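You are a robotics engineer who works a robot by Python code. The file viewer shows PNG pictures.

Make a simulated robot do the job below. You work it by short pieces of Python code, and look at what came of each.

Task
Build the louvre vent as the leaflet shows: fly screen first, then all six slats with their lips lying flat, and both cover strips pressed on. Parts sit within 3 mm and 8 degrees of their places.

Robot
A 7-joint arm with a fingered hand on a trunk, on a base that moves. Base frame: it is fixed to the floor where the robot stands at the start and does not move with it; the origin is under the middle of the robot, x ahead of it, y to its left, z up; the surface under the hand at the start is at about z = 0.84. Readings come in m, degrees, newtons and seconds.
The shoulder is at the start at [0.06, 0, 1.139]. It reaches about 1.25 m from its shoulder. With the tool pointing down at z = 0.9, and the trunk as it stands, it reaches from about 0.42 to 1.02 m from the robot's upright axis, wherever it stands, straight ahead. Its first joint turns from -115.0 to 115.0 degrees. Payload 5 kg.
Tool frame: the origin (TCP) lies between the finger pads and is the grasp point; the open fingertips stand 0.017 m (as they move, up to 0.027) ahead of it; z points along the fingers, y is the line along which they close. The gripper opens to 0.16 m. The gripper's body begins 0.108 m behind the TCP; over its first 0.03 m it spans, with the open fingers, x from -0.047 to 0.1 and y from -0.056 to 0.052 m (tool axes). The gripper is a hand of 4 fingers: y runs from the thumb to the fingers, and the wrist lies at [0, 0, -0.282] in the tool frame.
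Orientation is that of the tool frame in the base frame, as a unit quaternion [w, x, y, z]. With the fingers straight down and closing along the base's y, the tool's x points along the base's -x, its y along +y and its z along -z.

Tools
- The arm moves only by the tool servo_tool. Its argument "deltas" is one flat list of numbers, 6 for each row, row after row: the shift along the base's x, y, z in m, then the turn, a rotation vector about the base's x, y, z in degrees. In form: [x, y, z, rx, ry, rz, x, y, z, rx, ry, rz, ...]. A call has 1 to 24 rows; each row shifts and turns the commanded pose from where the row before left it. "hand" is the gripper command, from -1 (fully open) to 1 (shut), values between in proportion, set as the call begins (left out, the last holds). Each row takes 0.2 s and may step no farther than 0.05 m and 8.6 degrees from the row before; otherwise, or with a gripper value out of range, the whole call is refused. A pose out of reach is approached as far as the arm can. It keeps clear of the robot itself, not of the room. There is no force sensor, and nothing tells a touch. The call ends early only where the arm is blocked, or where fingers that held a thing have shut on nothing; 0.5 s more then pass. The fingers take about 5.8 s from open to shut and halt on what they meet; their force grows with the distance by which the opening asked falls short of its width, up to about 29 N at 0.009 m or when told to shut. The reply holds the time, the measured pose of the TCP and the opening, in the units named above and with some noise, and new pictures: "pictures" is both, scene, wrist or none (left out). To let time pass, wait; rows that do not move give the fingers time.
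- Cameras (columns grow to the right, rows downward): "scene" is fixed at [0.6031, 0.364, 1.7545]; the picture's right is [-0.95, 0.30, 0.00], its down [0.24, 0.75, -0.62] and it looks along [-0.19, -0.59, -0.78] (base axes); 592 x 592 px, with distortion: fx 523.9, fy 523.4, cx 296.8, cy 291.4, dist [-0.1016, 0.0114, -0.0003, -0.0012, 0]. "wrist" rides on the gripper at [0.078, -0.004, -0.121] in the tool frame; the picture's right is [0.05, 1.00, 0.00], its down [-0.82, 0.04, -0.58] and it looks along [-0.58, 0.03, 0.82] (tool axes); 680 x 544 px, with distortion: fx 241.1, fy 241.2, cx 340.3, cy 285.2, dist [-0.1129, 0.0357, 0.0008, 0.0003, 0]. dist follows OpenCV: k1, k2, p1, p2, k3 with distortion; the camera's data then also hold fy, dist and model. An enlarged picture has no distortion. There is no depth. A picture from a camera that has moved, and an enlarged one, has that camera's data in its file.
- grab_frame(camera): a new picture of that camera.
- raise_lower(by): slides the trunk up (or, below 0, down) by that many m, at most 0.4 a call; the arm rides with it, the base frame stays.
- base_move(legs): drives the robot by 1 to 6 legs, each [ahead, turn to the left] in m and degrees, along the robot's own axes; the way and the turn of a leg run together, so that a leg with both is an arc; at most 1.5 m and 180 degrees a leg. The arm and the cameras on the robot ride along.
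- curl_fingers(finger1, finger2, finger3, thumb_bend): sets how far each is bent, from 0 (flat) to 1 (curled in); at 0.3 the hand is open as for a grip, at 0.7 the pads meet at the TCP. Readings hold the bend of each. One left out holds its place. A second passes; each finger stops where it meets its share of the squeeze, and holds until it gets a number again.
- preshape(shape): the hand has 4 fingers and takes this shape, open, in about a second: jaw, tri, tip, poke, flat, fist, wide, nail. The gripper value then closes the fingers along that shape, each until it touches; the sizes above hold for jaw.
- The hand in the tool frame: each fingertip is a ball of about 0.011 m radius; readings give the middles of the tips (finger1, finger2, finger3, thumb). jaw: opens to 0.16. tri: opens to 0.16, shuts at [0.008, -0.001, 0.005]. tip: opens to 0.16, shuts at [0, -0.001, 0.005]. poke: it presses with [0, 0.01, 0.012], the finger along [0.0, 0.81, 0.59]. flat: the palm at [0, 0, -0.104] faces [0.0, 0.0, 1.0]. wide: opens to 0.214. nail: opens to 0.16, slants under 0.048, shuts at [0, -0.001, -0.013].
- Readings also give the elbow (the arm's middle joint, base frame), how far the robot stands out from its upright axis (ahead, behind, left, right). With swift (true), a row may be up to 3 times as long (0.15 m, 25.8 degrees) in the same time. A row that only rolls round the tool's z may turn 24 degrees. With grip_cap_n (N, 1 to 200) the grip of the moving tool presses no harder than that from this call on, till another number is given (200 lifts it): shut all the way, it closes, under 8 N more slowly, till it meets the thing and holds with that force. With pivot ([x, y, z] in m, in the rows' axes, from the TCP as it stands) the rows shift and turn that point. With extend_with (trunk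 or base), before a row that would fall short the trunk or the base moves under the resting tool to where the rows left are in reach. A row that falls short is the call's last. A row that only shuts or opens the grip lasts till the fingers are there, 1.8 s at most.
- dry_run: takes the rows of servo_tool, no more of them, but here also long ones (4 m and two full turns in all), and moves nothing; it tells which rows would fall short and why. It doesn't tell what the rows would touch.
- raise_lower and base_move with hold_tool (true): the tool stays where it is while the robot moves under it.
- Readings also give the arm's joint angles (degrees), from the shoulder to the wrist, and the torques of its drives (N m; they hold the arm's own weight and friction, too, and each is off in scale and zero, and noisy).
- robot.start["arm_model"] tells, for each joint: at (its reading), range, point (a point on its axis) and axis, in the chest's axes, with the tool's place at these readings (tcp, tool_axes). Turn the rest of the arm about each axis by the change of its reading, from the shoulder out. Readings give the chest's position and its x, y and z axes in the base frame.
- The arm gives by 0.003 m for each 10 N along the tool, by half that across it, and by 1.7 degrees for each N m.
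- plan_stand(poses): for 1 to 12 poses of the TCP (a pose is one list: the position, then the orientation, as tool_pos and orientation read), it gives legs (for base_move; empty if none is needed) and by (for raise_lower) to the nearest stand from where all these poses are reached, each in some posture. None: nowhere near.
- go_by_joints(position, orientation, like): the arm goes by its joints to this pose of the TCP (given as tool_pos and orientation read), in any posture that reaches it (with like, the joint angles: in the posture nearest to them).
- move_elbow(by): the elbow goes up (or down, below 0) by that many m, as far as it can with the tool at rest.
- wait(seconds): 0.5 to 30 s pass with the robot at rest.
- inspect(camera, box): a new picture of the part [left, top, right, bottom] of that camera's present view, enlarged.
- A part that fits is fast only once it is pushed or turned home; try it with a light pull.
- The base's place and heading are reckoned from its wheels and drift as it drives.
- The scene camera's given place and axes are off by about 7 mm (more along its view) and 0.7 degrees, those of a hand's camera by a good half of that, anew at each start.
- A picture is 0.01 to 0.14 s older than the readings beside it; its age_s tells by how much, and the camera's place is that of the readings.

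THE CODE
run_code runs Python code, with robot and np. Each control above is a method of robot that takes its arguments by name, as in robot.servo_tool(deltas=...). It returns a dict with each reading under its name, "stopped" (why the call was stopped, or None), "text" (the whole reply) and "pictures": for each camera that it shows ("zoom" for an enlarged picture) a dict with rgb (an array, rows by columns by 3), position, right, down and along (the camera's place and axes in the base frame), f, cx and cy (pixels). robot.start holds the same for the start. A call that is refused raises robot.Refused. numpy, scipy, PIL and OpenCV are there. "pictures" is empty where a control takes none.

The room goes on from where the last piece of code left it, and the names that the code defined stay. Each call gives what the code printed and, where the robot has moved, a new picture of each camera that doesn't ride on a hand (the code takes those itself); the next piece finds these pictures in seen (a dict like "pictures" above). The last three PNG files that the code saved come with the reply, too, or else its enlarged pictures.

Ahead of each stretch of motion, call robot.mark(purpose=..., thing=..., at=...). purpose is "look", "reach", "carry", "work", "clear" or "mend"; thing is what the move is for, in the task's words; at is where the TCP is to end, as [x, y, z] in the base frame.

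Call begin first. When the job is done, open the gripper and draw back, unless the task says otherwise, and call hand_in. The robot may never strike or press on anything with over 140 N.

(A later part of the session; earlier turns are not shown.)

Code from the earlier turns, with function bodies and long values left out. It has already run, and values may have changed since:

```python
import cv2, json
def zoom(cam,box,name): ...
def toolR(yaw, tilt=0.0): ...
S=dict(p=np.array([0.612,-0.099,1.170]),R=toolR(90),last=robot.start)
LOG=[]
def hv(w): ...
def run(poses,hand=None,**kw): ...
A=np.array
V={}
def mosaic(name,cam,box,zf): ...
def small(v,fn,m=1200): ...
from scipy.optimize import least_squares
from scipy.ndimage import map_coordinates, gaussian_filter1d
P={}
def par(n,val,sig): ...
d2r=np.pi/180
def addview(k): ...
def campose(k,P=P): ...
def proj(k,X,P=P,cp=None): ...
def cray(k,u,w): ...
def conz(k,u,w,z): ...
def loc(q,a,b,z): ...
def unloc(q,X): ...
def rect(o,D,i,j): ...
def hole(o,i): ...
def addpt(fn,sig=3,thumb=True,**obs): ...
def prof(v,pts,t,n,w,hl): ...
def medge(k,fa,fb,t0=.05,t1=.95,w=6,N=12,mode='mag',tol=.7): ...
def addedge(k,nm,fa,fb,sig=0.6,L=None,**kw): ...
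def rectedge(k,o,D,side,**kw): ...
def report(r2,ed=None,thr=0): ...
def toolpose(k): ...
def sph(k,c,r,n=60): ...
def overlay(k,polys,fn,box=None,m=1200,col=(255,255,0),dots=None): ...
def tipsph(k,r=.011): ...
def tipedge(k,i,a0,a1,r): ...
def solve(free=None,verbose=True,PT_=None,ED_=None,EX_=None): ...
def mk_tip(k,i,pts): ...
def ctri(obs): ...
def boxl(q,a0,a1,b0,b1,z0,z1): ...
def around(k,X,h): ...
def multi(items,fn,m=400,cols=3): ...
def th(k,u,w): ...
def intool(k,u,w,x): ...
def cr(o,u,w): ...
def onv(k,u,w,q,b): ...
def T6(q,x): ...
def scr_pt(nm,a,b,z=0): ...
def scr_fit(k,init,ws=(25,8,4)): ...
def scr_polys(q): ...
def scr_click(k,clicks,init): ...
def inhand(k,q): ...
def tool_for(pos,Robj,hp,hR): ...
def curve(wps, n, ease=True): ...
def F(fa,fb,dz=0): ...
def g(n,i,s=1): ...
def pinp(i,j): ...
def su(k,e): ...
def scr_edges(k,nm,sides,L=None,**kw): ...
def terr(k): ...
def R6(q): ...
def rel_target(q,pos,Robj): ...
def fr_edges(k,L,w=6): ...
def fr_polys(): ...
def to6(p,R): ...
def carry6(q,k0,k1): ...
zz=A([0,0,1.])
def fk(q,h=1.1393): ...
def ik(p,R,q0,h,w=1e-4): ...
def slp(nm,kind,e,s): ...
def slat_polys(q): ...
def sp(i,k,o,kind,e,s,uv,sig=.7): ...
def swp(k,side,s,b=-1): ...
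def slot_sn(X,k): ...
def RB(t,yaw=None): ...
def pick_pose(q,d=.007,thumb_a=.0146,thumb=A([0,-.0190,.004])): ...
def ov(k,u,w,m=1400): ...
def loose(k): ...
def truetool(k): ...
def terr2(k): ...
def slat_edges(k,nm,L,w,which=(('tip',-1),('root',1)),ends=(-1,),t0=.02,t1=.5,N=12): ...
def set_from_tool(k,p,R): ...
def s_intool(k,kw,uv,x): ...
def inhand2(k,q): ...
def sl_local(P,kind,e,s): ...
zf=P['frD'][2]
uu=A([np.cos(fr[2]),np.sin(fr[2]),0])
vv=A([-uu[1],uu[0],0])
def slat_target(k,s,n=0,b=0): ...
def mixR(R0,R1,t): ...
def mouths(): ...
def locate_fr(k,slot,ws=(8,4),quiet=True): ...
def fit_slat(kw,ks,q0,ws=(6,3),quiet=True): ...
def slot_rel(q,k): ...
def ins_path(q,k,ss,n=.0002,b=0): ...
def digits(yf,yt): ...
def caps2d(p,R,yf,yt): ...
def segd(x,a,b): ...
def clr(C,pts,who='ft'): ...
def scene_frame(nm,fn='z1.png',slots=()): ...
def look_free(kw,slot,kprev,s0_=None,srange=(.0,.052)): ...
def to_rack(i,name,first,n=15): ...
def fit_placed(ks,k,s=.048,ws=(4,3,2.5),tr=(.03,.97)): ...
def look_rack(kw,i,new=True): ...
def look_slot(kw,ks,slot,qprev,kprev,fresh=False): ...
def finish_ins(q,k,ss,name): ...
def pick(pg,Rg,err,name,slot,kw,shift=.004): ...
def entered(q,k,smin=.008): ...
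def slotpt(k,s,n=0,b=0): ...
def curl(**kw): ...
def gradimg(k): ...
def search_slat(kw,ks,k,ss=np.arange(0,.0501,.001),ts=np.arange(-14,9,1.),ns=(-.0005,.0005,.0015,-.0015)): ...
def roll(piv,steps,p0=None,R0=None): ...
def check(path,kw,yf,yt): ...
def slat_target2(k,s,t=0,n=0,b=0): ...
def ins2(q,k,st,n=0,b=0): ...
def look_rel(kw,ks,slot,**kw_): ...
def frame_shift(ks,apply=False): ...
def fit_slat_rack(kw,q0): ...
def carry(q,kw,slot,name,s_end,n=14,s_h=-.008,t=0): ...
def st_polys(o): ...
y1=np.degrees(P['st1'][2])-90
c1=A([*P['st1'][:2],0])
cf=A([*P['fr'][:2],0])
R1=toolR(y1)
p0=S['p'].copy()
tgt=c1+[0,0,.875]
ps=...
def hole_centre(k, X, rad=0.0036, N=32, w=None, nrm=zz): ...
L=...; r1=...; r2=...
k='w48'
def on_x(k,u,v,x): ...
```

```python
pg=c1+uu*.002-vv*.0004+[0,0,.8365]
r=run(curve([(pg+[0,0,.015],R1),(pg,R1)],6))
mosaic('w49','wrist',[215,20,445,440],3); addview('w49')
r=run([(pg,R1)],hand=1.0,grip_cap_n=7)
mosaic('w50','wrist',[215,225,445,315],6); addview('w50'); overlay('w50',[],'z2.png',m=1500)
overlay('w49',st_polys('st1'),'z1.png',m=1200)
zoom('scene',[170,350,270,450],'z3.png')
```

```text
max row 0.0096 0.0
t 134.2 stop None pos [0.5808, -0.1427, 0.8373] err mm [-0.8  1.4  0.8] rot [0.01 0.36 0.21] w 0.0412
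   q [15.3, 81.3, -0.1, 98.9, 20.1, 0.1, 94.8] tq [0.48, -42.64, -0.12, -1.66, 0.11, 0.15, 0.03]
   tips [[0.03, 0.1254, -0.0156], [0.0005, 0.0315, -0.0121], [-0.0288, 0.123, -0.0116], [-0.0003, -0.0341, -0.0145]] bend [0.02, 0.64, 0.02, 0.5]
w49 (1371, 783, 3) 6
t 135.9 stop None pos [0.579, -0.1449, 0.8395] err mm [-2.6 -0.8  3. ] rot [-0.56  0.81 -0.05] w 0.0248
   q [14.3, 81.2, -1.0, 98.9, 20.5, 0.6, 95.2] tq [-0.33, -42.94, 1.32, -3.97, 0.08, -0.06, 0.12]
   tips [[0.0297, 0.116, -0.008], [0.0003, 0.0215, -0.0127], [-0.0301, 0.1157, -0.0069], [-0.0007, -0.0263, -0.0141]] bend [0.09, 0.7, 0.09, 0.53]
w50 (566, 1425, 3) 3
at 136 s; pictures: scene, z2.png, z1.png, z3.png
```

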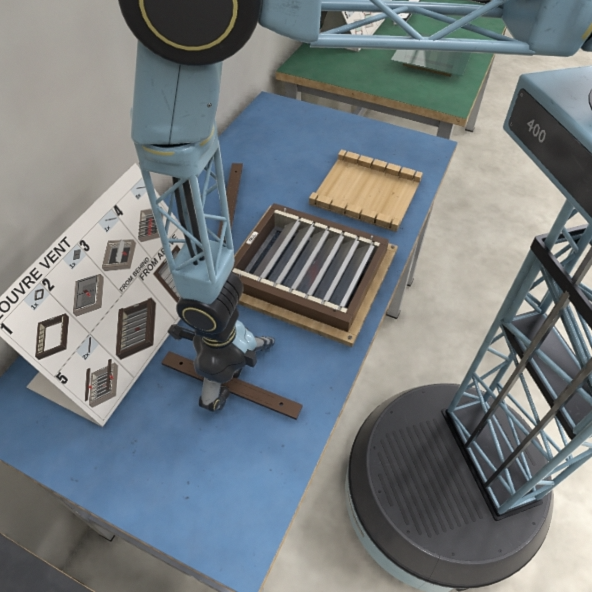

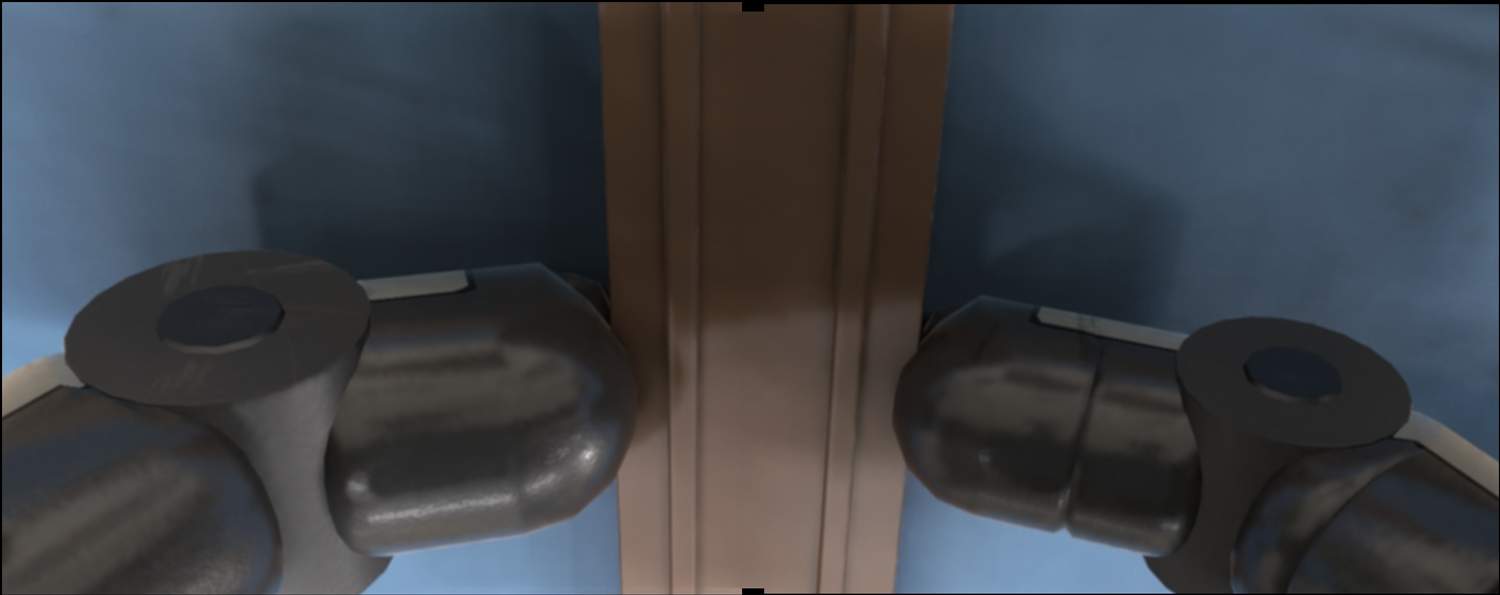

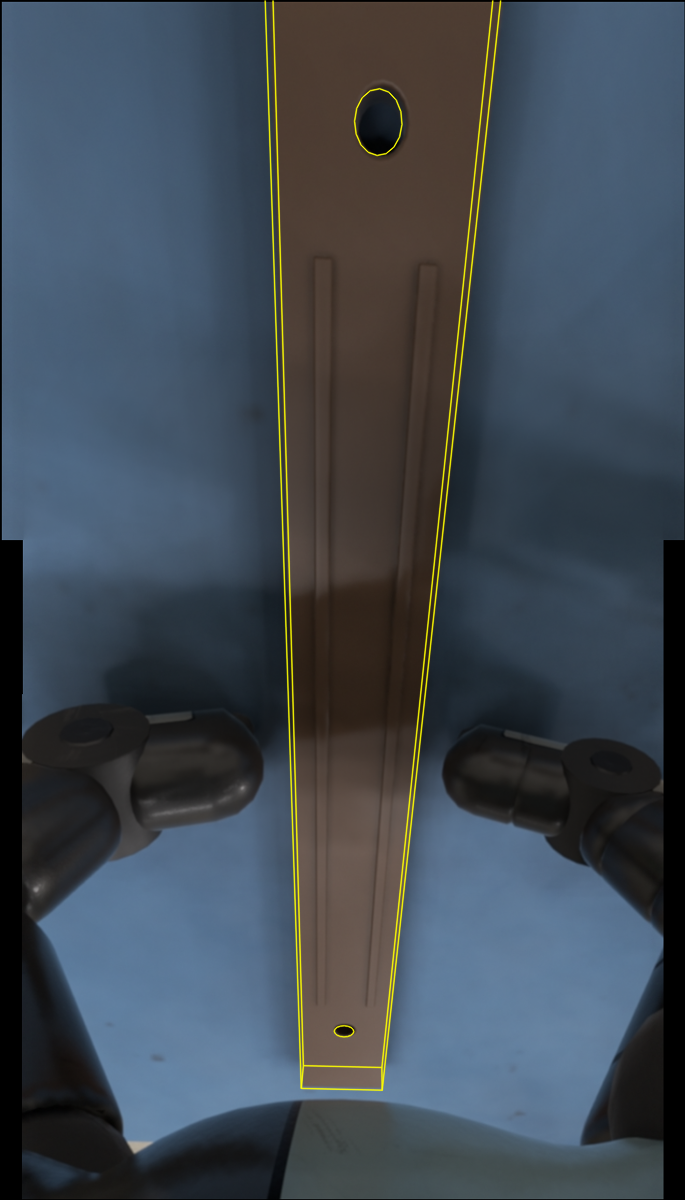

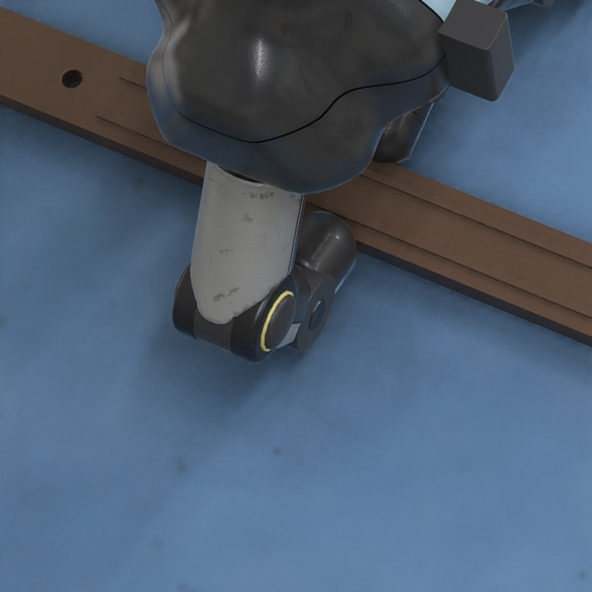

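```python
cf=A([*P['fr'][:2],0])
robot.mark(purpose='carry',thing='first cover strip',at=[float(x) for x in cf+vv*.1132+[0,0,zf+.002]])
r=run([(pg+[0,0,h],R1) for h in (.004,.010,.018,.026,.032)])
mosaic('w51','wrist',[215,20,445,440],3); addview('w51'); overlay('w51',[],'z1.png',m=1200)
mosaic('s43','scene',[150,300,315,430],6); overlay('s43',st_polys('st1'),'z2.png',m=1400)
```

```text
t 137.5 stop None pos [0.5811, -0.1427, 0.8696] err mm [-0.5  1.4  1.1] rot [-0.03  0.25  0.06] w 0.0217
   q [15.1, 77.8, -0.2, 102.1, 20.5, 0.5, 94.5] tq [0.06, -44.12, -1.38, -3.24, 0.08, 0.12, 0.09]
   tips [[0.03, 0.0989, 0.0036], [0.0009, 0.0208, -0.0121], [-0.0303, 0.1048, 0.0008], [-0.0001, -0.0252, -0.0142]] bend [0.23, 0.7, 0.17, 0.54]
w51 (1371, 783, 3) 6
s43 (795, 1008, 3) 4
at 137 s; pictures: scene, z1.png, z2.png
```

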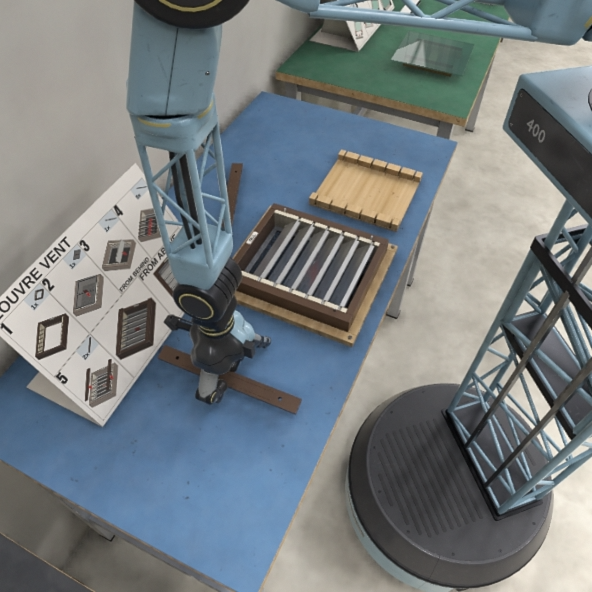

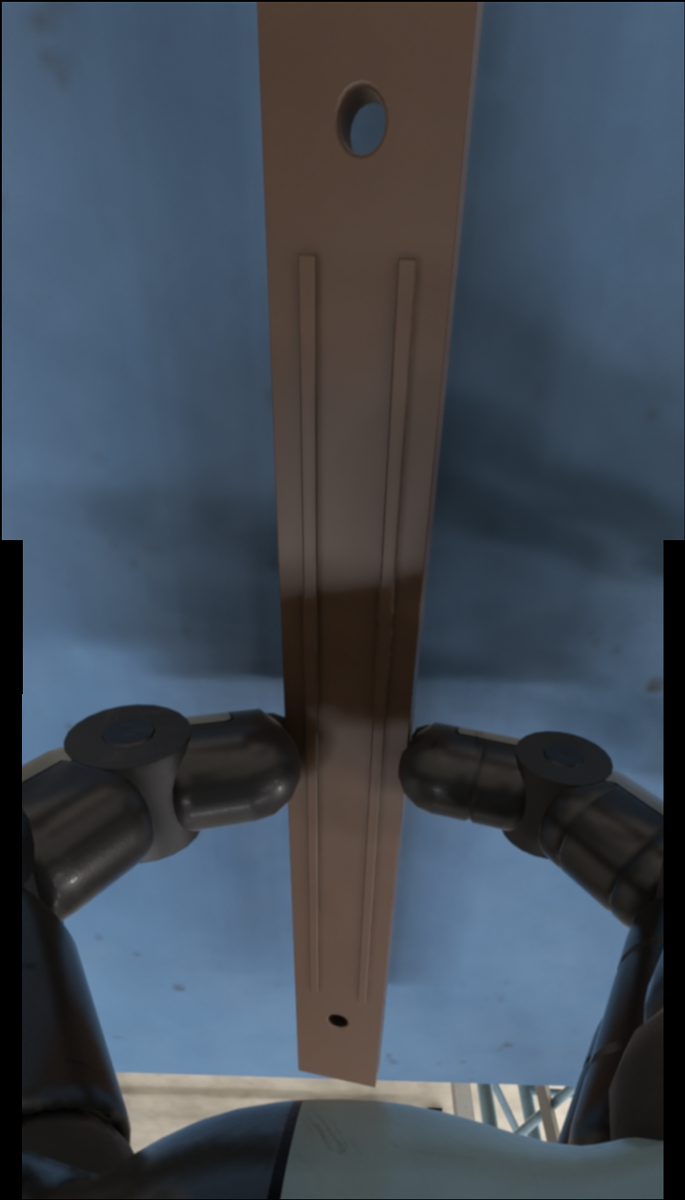

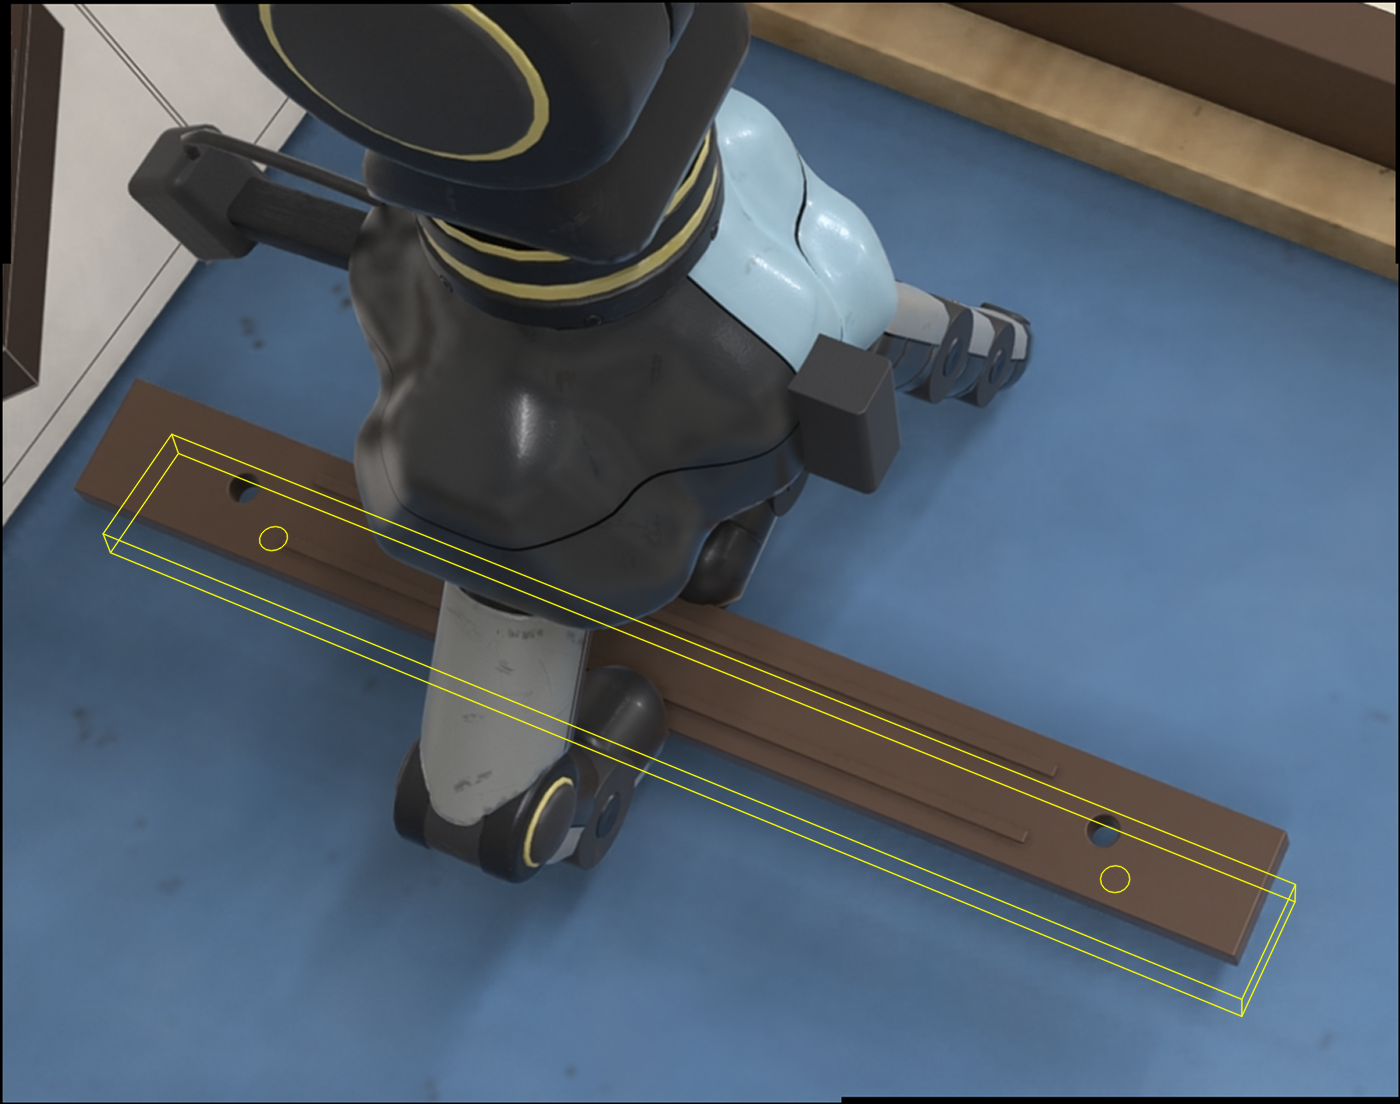

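```python
TH=.008
def sp(nm,i,j,top=True): return lambda Q: T6(Q[nm],A([i*Q['stD'][0],j*(Q['stD'][1]-.0001),TH/2 if top else -TH/2]))
def sh(nm,i,top=True): return lambda Q: T6(Q[nm],A([i*Q['stD'][3],0,TH/2 if top else -TH/2]))
def held_polys(q):
    D=P['stD']; pl=[]
    for z in (TH/2,-TH/2):
        pl.append([T6(q,A([i*D[0],j*.015,z])) for i,j in ((1,1),(1,-1),(-1,-1),(-1,1),(1,1))])
        for sg in (1,-1): pl.append([T6(q,A([sg*D[3]+.0034*np.cos(a),.0034*np.sin(a),z])) for a in np.linspace(0,2*np.pi,25)])
    return pl
par('g1',[*c1[:2],.875,P['st1'][2],-.2,0],[.02]*3+[.5]*3); loose('w51')
k='w51'; s='s43'
pt=[(k,sh('g1',1),A(ov(k,361.5,119,1200)),1.5),(k,sh('g1',-1),A(ov(k,338.5,1020.5,1200)),1),(k,sp('g1',-1,1),A(ov(k,298.5,1069.5,1200)),1.5),(k,sp('g1',-1,-1),A(ov(k,375.5,1087,1200)),1.5),
(s,sh('g1',1),A(ov(s,244.5,488.5,1400)),1),(s,sh('g1',-1),A(ov(s,1103,830,1400)),1),(s,sp('g1',1,1),A(ov(s,75,490,1400)),1.5),(s,sp('g1',1,-1),A(ov(s,135,378,1400)),1.5),(s,sp('g1',-1,1),A(ov(s,1235,956,1400)),1.5),(s,sp('g1',-1,-1),A(ov(s,1285,830,1400)),1.5)]
par('n_w51',P['n_w47'],[.001]*3+[.1*d2r]*3)
r1,r2=solve(['g1','n_w51'],False,pt,[],[])
for w in (6,4):
    L=[]
    for j in (1,-1): addedge(k,'e%d'%j,sp('g1',-1,j),sp('g1',1,j),L=L,w=w,N=40,mode='blue')
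    addedge(k,'end',sp('g1',-1,-1),sp('g1',-1,1),L=L,w=4,N=5,t0=.1,t1=.9)
    addedge(s,'e-',sp('g1',-1,-1),sp('g1',1,-1),L=L,w=3,N=30,mode='blue')
    r1,r2=solve(['g1','n_w51'],False,pt,L,[])
print(np.round(r1,1)); report(r2,L,thr=0); q=P['g1']; print(q[:3],q[3:]/d2r); terr2(k)
def inhand(nm,k):
    tp,tR=truetool(k); q=P[nm]
    for j in (1,-1):
        for z in (1,-1): print('side',j,'top' if z>0 else 'bot',(tR.inv().apply(T6(q,A([0,j*.015,z*TH/2]))-tp)*1e3).round(1))
    print('axis in tool',tR.inv().apply(R6(q).apply([1,0,0])).round(4))
inhand('g1',k)
mosaic('w52','wrist',[270,225,385,315],6); addview('w52'); P['n_w52']=P['n_w51'].copy(); overlay('w52',[],'z2.png',m=1300)
overlay(k,held_polys(q),'z1.png',m=1200)
```

```text
cost 2.9 n 32
cost 5.7 n 113
cost 7.0 n 120
[[ 0.1 -0.2]
 [ 0.  -0.8]
 [-0.   0.9]
 [ 0.5 -0.1]
 [-1.  -0.3]
 [ 0.5  0.7]
 [-1.2 -0.5]
 [ 0.6 -0.2]
 [-0.3  0.6]
 [ 1.4  0.6]]
w51 e1 35 ends -0.2 -0.3 mean -0.3
w51 e-1 28 ends 0.1 0.2 mean 0.3
w51 end 5 ends -0.2 0.6 mean 0.1
s43 e- 20 ends -0.1 0.1 mean -0.1
[ 0.5824 -0.1412  0.8714] [-40.0849 -10.9029   0.2035]
w51 vis-cmd (u,v,z) mm [-1.   1.1  1.6] [-0.22  0.09  0.02] read-cmd [-1.3  0.7  1.1] cam-cmd [-0.8 -0.1  3. ]
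side 1 top [ -0.2 -17.   -2.4]
side 1 bot [ -0.2 -15.6   5.5]
side -1 top [-0.2 12.4 -8. ]
side -1 bot [-0.2 13.9 -0.1]
axis in tool [ 1.     -0.0013  0.0019]
w52 (556, 700, 3) 2
at 137 s; pictures: z2.png, z1.png
```

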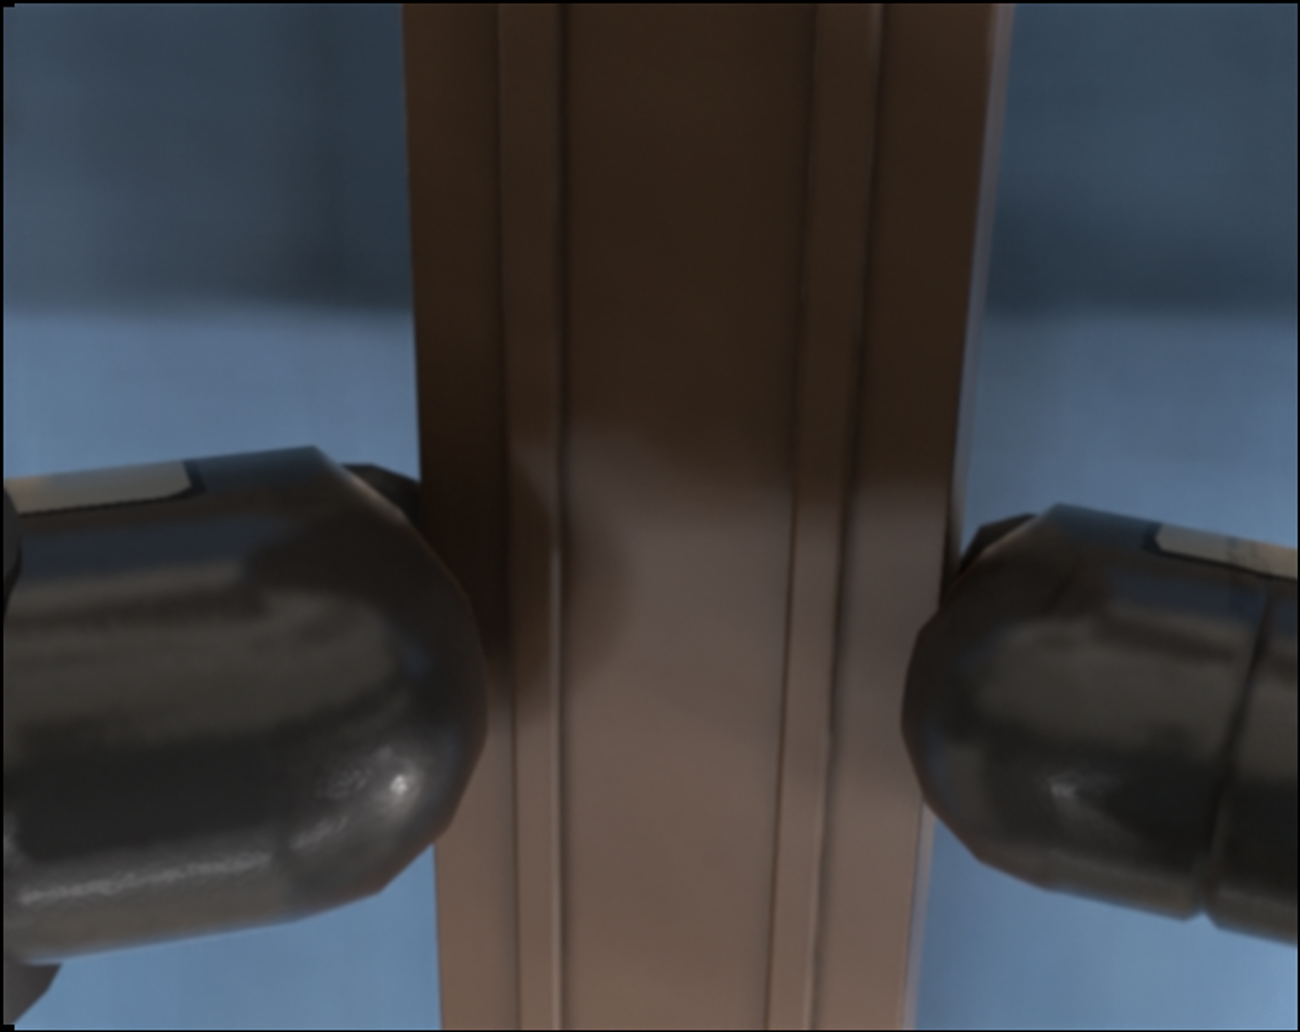

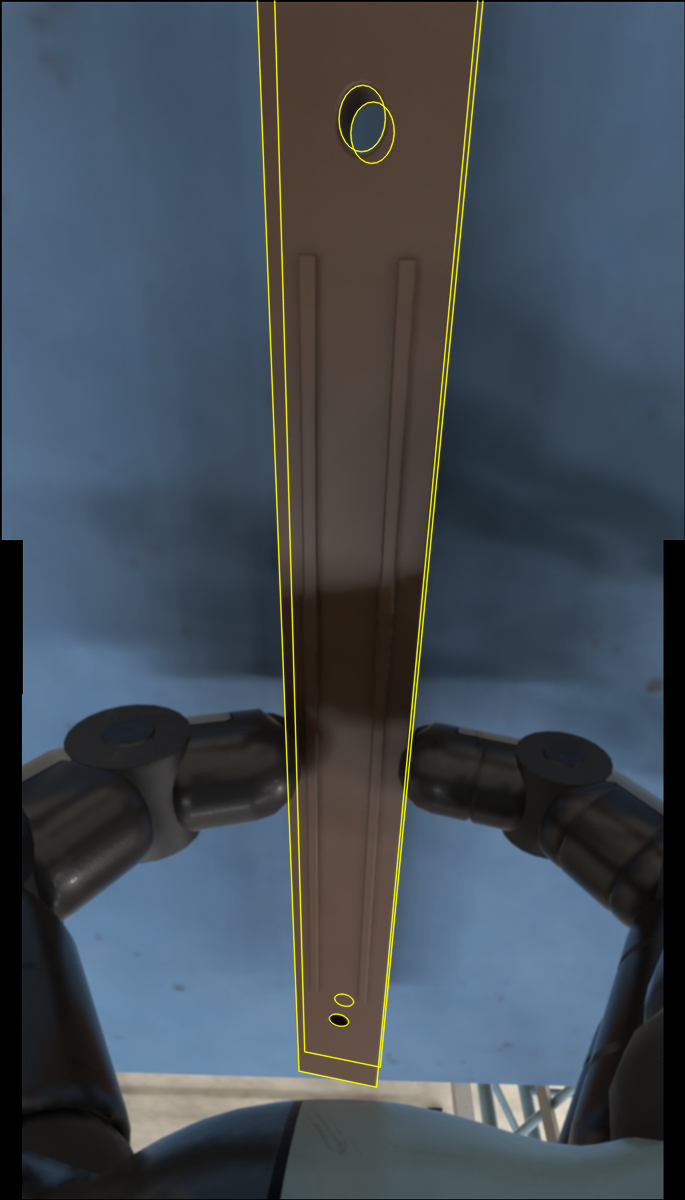

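```python
P['stD'][1]=.01505
for k in ('w49','w50'):
    par('n_'+k,P['n_w47'],[.003]*3+[.15*d2r]*3)
    for w in (25 if k=='w50' else 14,5):
        L=[]
        rectedge(k,'st1','stD','+v',w=w,N=80,L=L,mode='blue'); rectedge(k,'st1','stD','-v',w=w,N=80,L=L,mode='blue')
        pt=[] if (w>5 or k=='w50') else [(k,hole('st1',i),hole_centre(k,hole('st1',i)(P)),.7) for i in (1,-1)]
        r1,r2=solve(['n_'+k],False,pt,L,[])
    report(r2,L,thr=0); terr2(k); print(truetool(k)[0]); 
    P['_t']=A([*c1[:2],P['stD'][2]-TH/2,P['st1'][2],0,0]); inhand('_t',k); P.pop('_t'); print(V[k]['tips']*1e3)
print([(l[2]['t'],l[2].get('shape'),l[2]['bend']) for l in LOG[:16]])
def ball_polys(k,rads=(.011,.011,.011,.013)):
    tp,tR=truetool(k); o,_=campose(k); pl=[]
    for t,r_ in zip(V[k]['tips'],rads):
        c=tp+tR.apply(t); d=c-o; d/=np.linalg.norm(d); a=np.cross(d,[0,0,1.]); a/=np.linalg.norm(a); b=np.cross(d,a)
        pl.append([c+r_*(a*np.cos(x)+b*np.sin(x)) for x in np.linspace(0,2*np.pi,49)])
    return pl
overlay('w50',ball_polys('w50')+st_polys('st1'),'z1.png',m=1500); overlay('w52',ball_polys('w52')+held_polys(P['g1']),'z2.png',m=1100)
# strip thickness from the scene picture of strip 2's end and strip 1's side
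par('_z',[.8395],[.003]); L=[]
addedge('s39','b',lambda Q:loc(Q['st1'],-.147,.01505,Q['_z'][0]),lambda Q:loc(Q['st1'],.147,.01505,Q['_z'][0]),L=L,w=4,N=30,mode='blue'); solve(['_z'],2,[],L,[])
par('_z',[.8478],[.003]); L=[]
addedge('s39','b',lambda Q:loc(Q['st1'],-.147,-.01505,Q['_z'][0]),lambda Q:loc(Q['st1'],.147,-.01505,Q['_z'][0]),L=L,w=4,N=30,mode='blue'); solve(['_z'],2,[],L,[]); P.pop('_z')
```

```text
cost 0.8 n 158
hole r mm 3.56 rms 0.15 32
hole r mm 3.44 rms 0.16 32
cost 1.7 n 162
w49 st1stD+v 76 ends 0.4 -0.5 mean 0.1
w49 st1stD-v 76 ends -0.4 -0.0 mean -0.3
w49 vis-cmd (u,v,z) mm [-1.2  0.5  2.8] [-0.08 -0.01  0.11] read-cmd [-1.5  0.5  0.8] cam-cmd [-0.8  0.2  2.2]
[ 0.5811 -0.1429  0.8393]
side 1 top [ -0.8 -14.9  -8.6]
side 1 bot [ -0.8 -14.9  -0.6]
side -1 top [-0.9 15.1 -8.5]
side -1 bot [-0.9 15.1 -0.5]
axis in tool [1.     0.002  0.0001]
[[ 30.  125.4 -15.6]
 [  0.5  31.5 -12.1]
 [-28.8 123.  -11.6]
 [ -0.3 -34.1 -14.5]]
cost 0.2 n 34
cost 0.2 n 34
w50 st1stD+v 13 ends 0.0 -0.1 mean 0.0
w50 st1stD-v 15 ends 0.1 0.1 mean -0.0
w50 vis-cmd (u,v,z) mm [-2.5 -0.9  3.5] [-0.91  0.15  0.03] read-cmd [-1.4 -2.4  3. ] cam-cmd [-1.8 -2.5  4. ]
[ 0.5791 -0.1431  0.84  ]
side 1 top [  0.6 -16.2  -8. ]
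side 1 bot [  0.6 -16.3  -0. ]
side -1 top [ 0.5 13.8 -7.6]
side -1 bot [ 0.6 13.7  0.4]
axis in tool [ 1.      0.0005 -0.0029]
[[ 29.7 116.   -8. ]
 [  0.3  21.5 -12.7]
 [-30.1 115.7  -6.9]
 [ -0.7 -26.3 -14.1]]
[(2.5, 'jaw', [0.61, 0.61, 0.61, 0.58]), (4.4, 'jaw', [0.6, 0.6, 0.6, 0.59]), (6.3, 'jaw', [0.64, 0.64, 0.64, 0.65]), (8.0, 'jaw', [0.64, 0.64, 0.64, 0.65]), (8.9, 'jaw', [0.64, 0.64, 0.64, 0.65]), (10.3, 'jaw', [0.74, 0.69, 0.74, 0.72]), (11.4, 'jaw', [0.73, 0.69, 0.73, 0.72]), (12.6, 'jaw', [0.73, 0.69, 0.73, 0.71]), (16.2, 'jaw', [0.73, 0.69, 0.73, 0.7]), (17.1, 'jaw', [0.73, 0.69, 0.73, 0.7]), (18.3, 'jaw', [0.73, 0.69, 0.73, 0.7]), (19.9, 'jaw', [0.73, 0.69, 0.73, 0.7]), (20.5, 'jaw', [0.73, 0.69, 0.73, 0.7]), (21.6, 'jaw', [0.69, 0.66, 0.7, 0.66]), (33.7, 'jaw', [0.67, 0.67, 0.67, 0.66]), (35.0, 'jaw', [0.67, 0.67, 0.67, 0.67])]
_z [0.84] +- [0.0003]
cost 0.0 n 31
_z [0.8479] +- [0.0003]
cost 0.0 n 31
at 137 s; pictures: z1.png, z2.png
```

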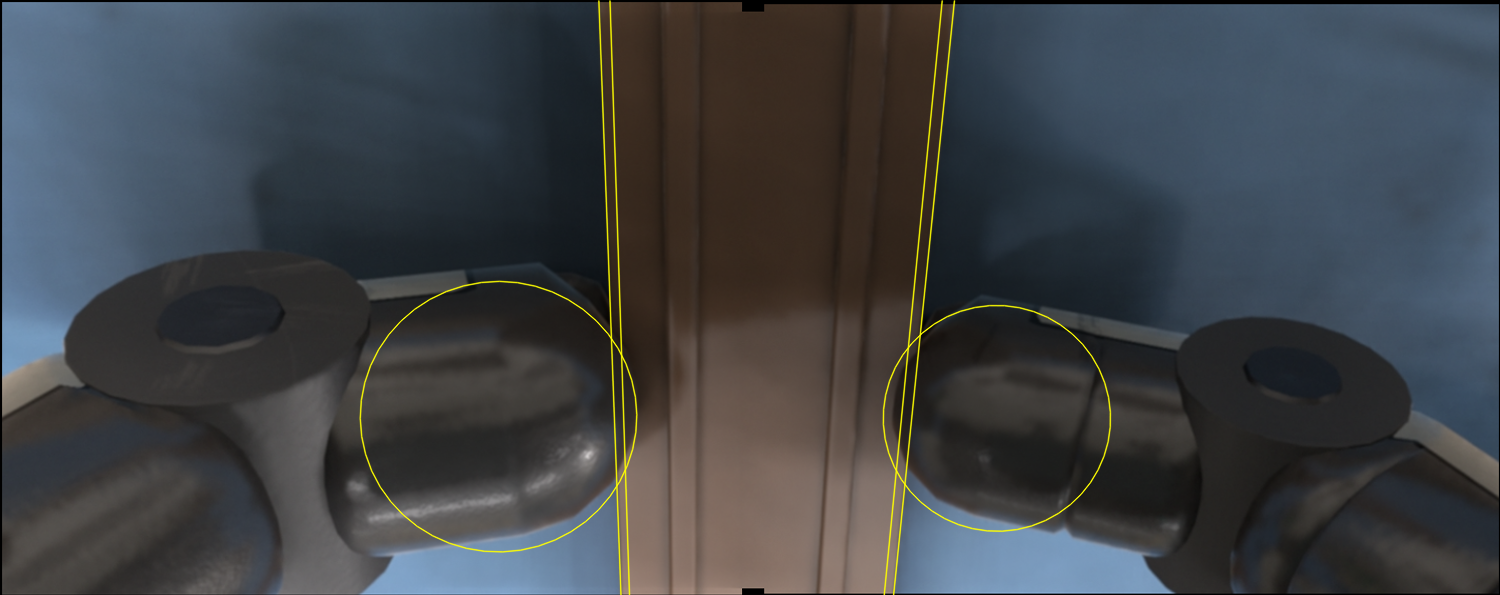

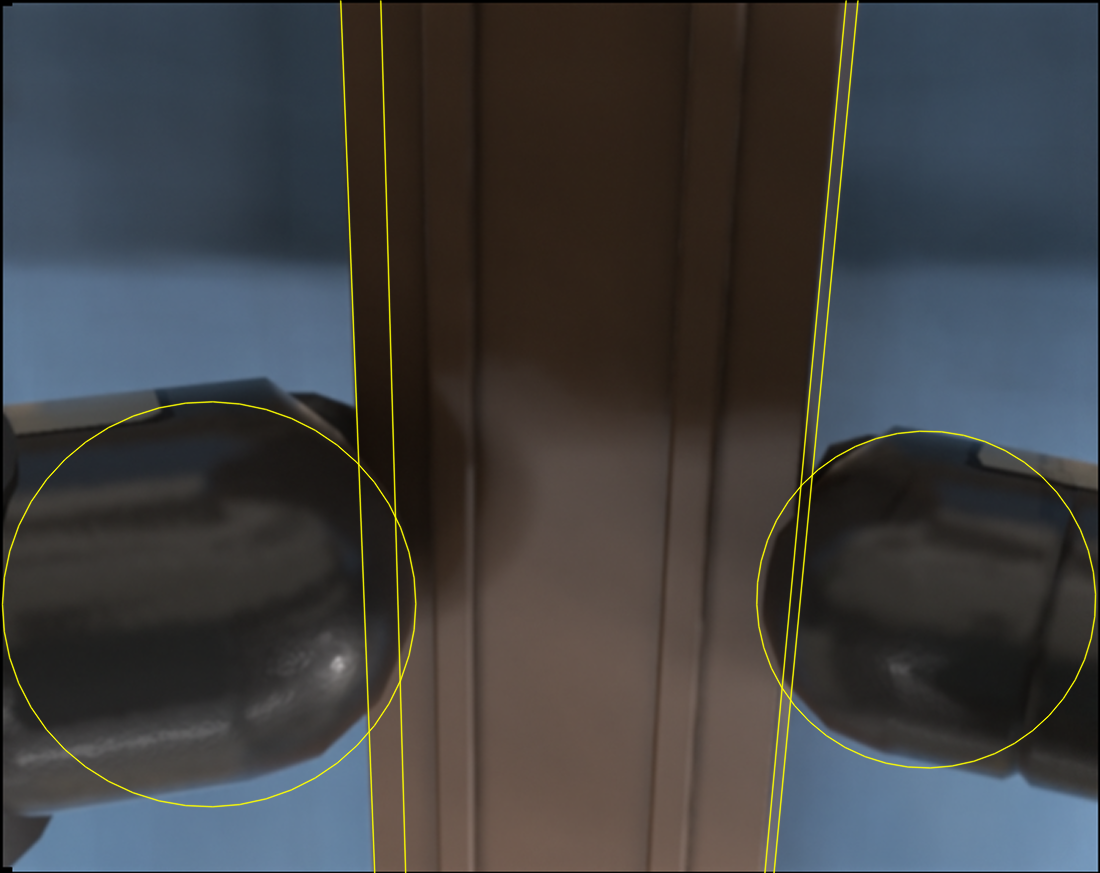

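```python
pm=A([*pg[:2],.8485]); Rm=toolR(y1,6)
robot.mark(purpose='mend',thing='first cover strip',at=[float(x) for x in pm])
r=run(curve([(pm,Rm)],3))
r=run([(pm,Rm)]*4,grip_cap_n=12)
mosaic('w53','wrist',[215,20,445,440],3); addview('w53')
par('n_w53',P['n_w51'],[.001]*3+[.1*d2r]*3)
overlay('w53',held_polys(carry6(P['g1'],'w51','w53')),'z1.png',m=1200)
mosaic('s44','scene',[150,300,315,430],6); overlay('s44',st_polys('st1'),'z2.png',m=1400)
```

```text
max row 0.0091 2.73
t 138.6 stop None pos [0.5803, -0.1439, 0.8504] err mm [-1.3  0.2  1.9] rot [-0.2   0.07  0.03] w 0.0217
   q [6.0, 80.7, -7.2, 98.5, 24.3, 4.7, 98.6] tq [0.67, -45.14, -3.47, -2.59, 0.08, -0.09, 0.06]
   tips [[0.0299, 0.0947, 0.0041], [0.0009, 0.0208, -0.0121], [-0.0303, 0.1048, 0.0008], [-0.0001, -0.0252, -0.0142]] bend [0.26, 0.7, 0.17, 0.54]
t 139.4 stop None pos [0.5805, -0.1441, 0.8506] err mm [-1.1 -0.   2.1] rot [-0.19  0.08  0.13] w 0.0202
   q [5.9, 80.7, -7.3, 98.5, 24.3, 4.6, 98.6] tq [0.77, -44.6, -3.03, -2.57, 0.04, -0.01, -0.01]
   tips [[0.0305, 0.0933, 0.0039], [-0.0003, 0.0212, -0.0116], [-0.0303, 0.1048, 0.0008], [0.0, -0.0245, -0.0133]] bend [0.27, 0.7, 0.17, 0.55]
w53 (1371, 783, 3) 6
s44 (795, 1008, 3) 4
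at 139 s; pictures: scene, z1.png, z2.png
```

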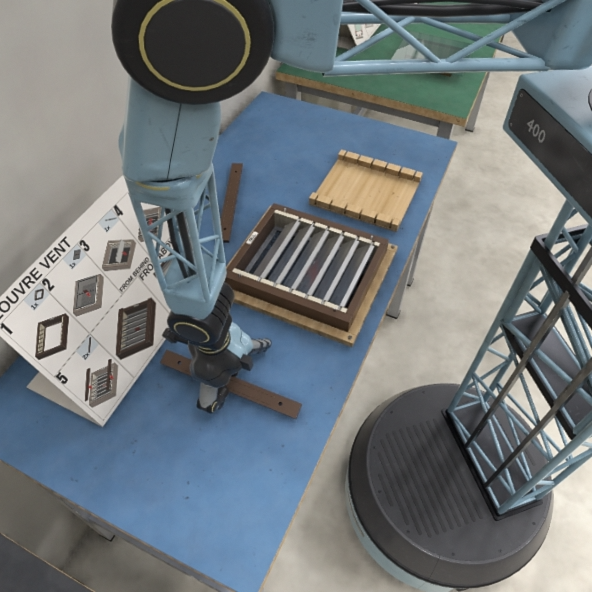

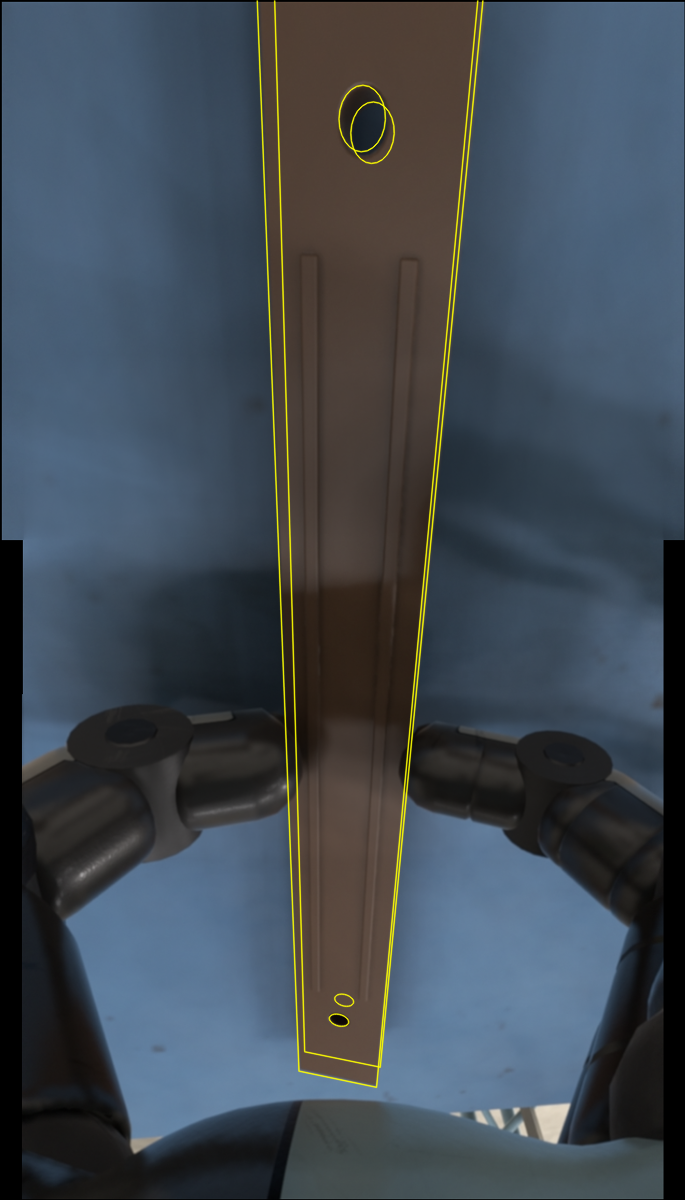

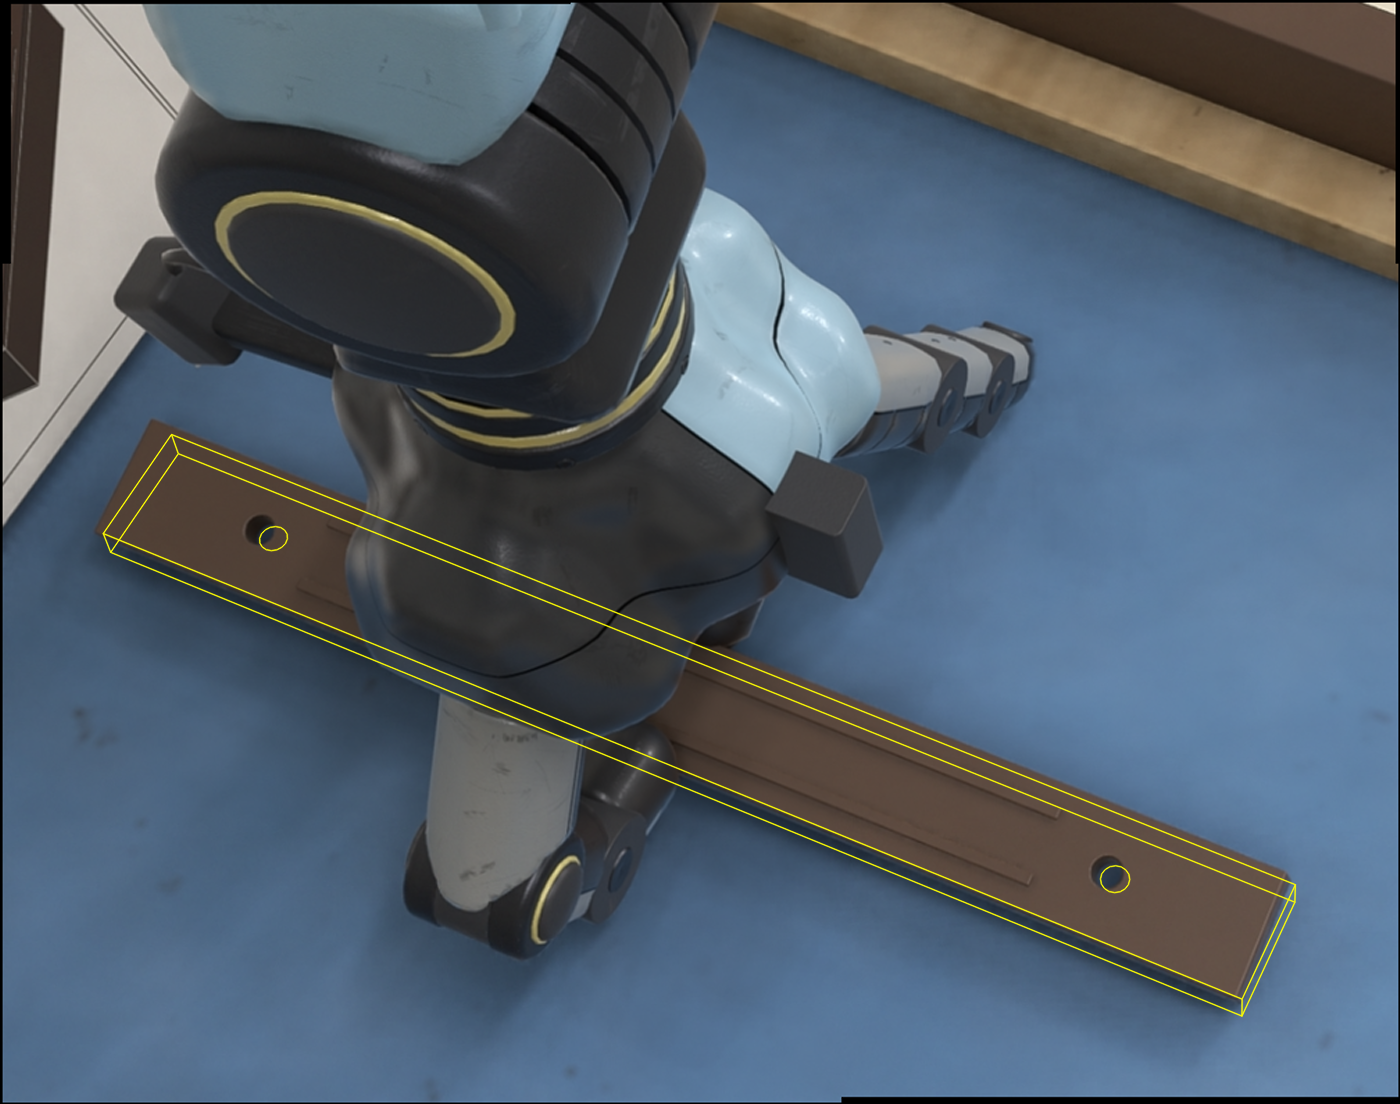

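```python
r=curl(finger1=0.0,finger3=0.0); print(r['text'][:300])
mosaic('w54','wrist',[215,20,445,440],3); addview('w54')
par('n_w54',P['n_w51'],[.001]*3+[.1*d2r]*3)
overlay('w54',held_polys(carry6(P['g1'],'w51','w54')),'z1.png',m=1200)
mosaic('s45','scene',[150,300,315,430],6); overlay('s45',st_polys('st1'),'z2.png',m=1000)
```

```text
t 140.4 stop None pos [0.5805, -0.1442, 0.8506] err mm [-1.1 -0.1  2.1] rot [-0.19  0.08  0.13] w 0.1257
   q [5.9, 80.7, -7.3, 98.5, 24.3, 4.6, 98.6] tq [0.96, -44.57, -3.6, -2.86, 0.01, 0.07, 0.0]
   tips [[0.0298, 0.112, -0.0071], [-0.0003, 0.0212, -0.0116], [-0.0303, 0.1048, 0.0008], [0.0, -0.0245, -0.0133]] bend [0.13, 0.7, 0.17, 0.55]
t: 140.4
tool_pos: [0.5805, -0.1442, 0.8506]
orientation: [0.051, 0.938, -0.342, -0.018]
width: 0.1257
shape: fingers
bend: [0.13, 0.7, 0.17, 0.55]
fingertips: [[0.0298, 0.112, -0.0071], [-0.0003, 0.0212, -0.0116], [-0.0303, 0.1048, 0.0008], [0.0, -0.0245, -0.0133]]
joint angles: [5.9, 80.7, -7.3, 9
w54 (1371, 783, 3) 6
s45 (795, 1008, 3) 4
at 140 s; pictures: scene, z1.png, z2.png
```

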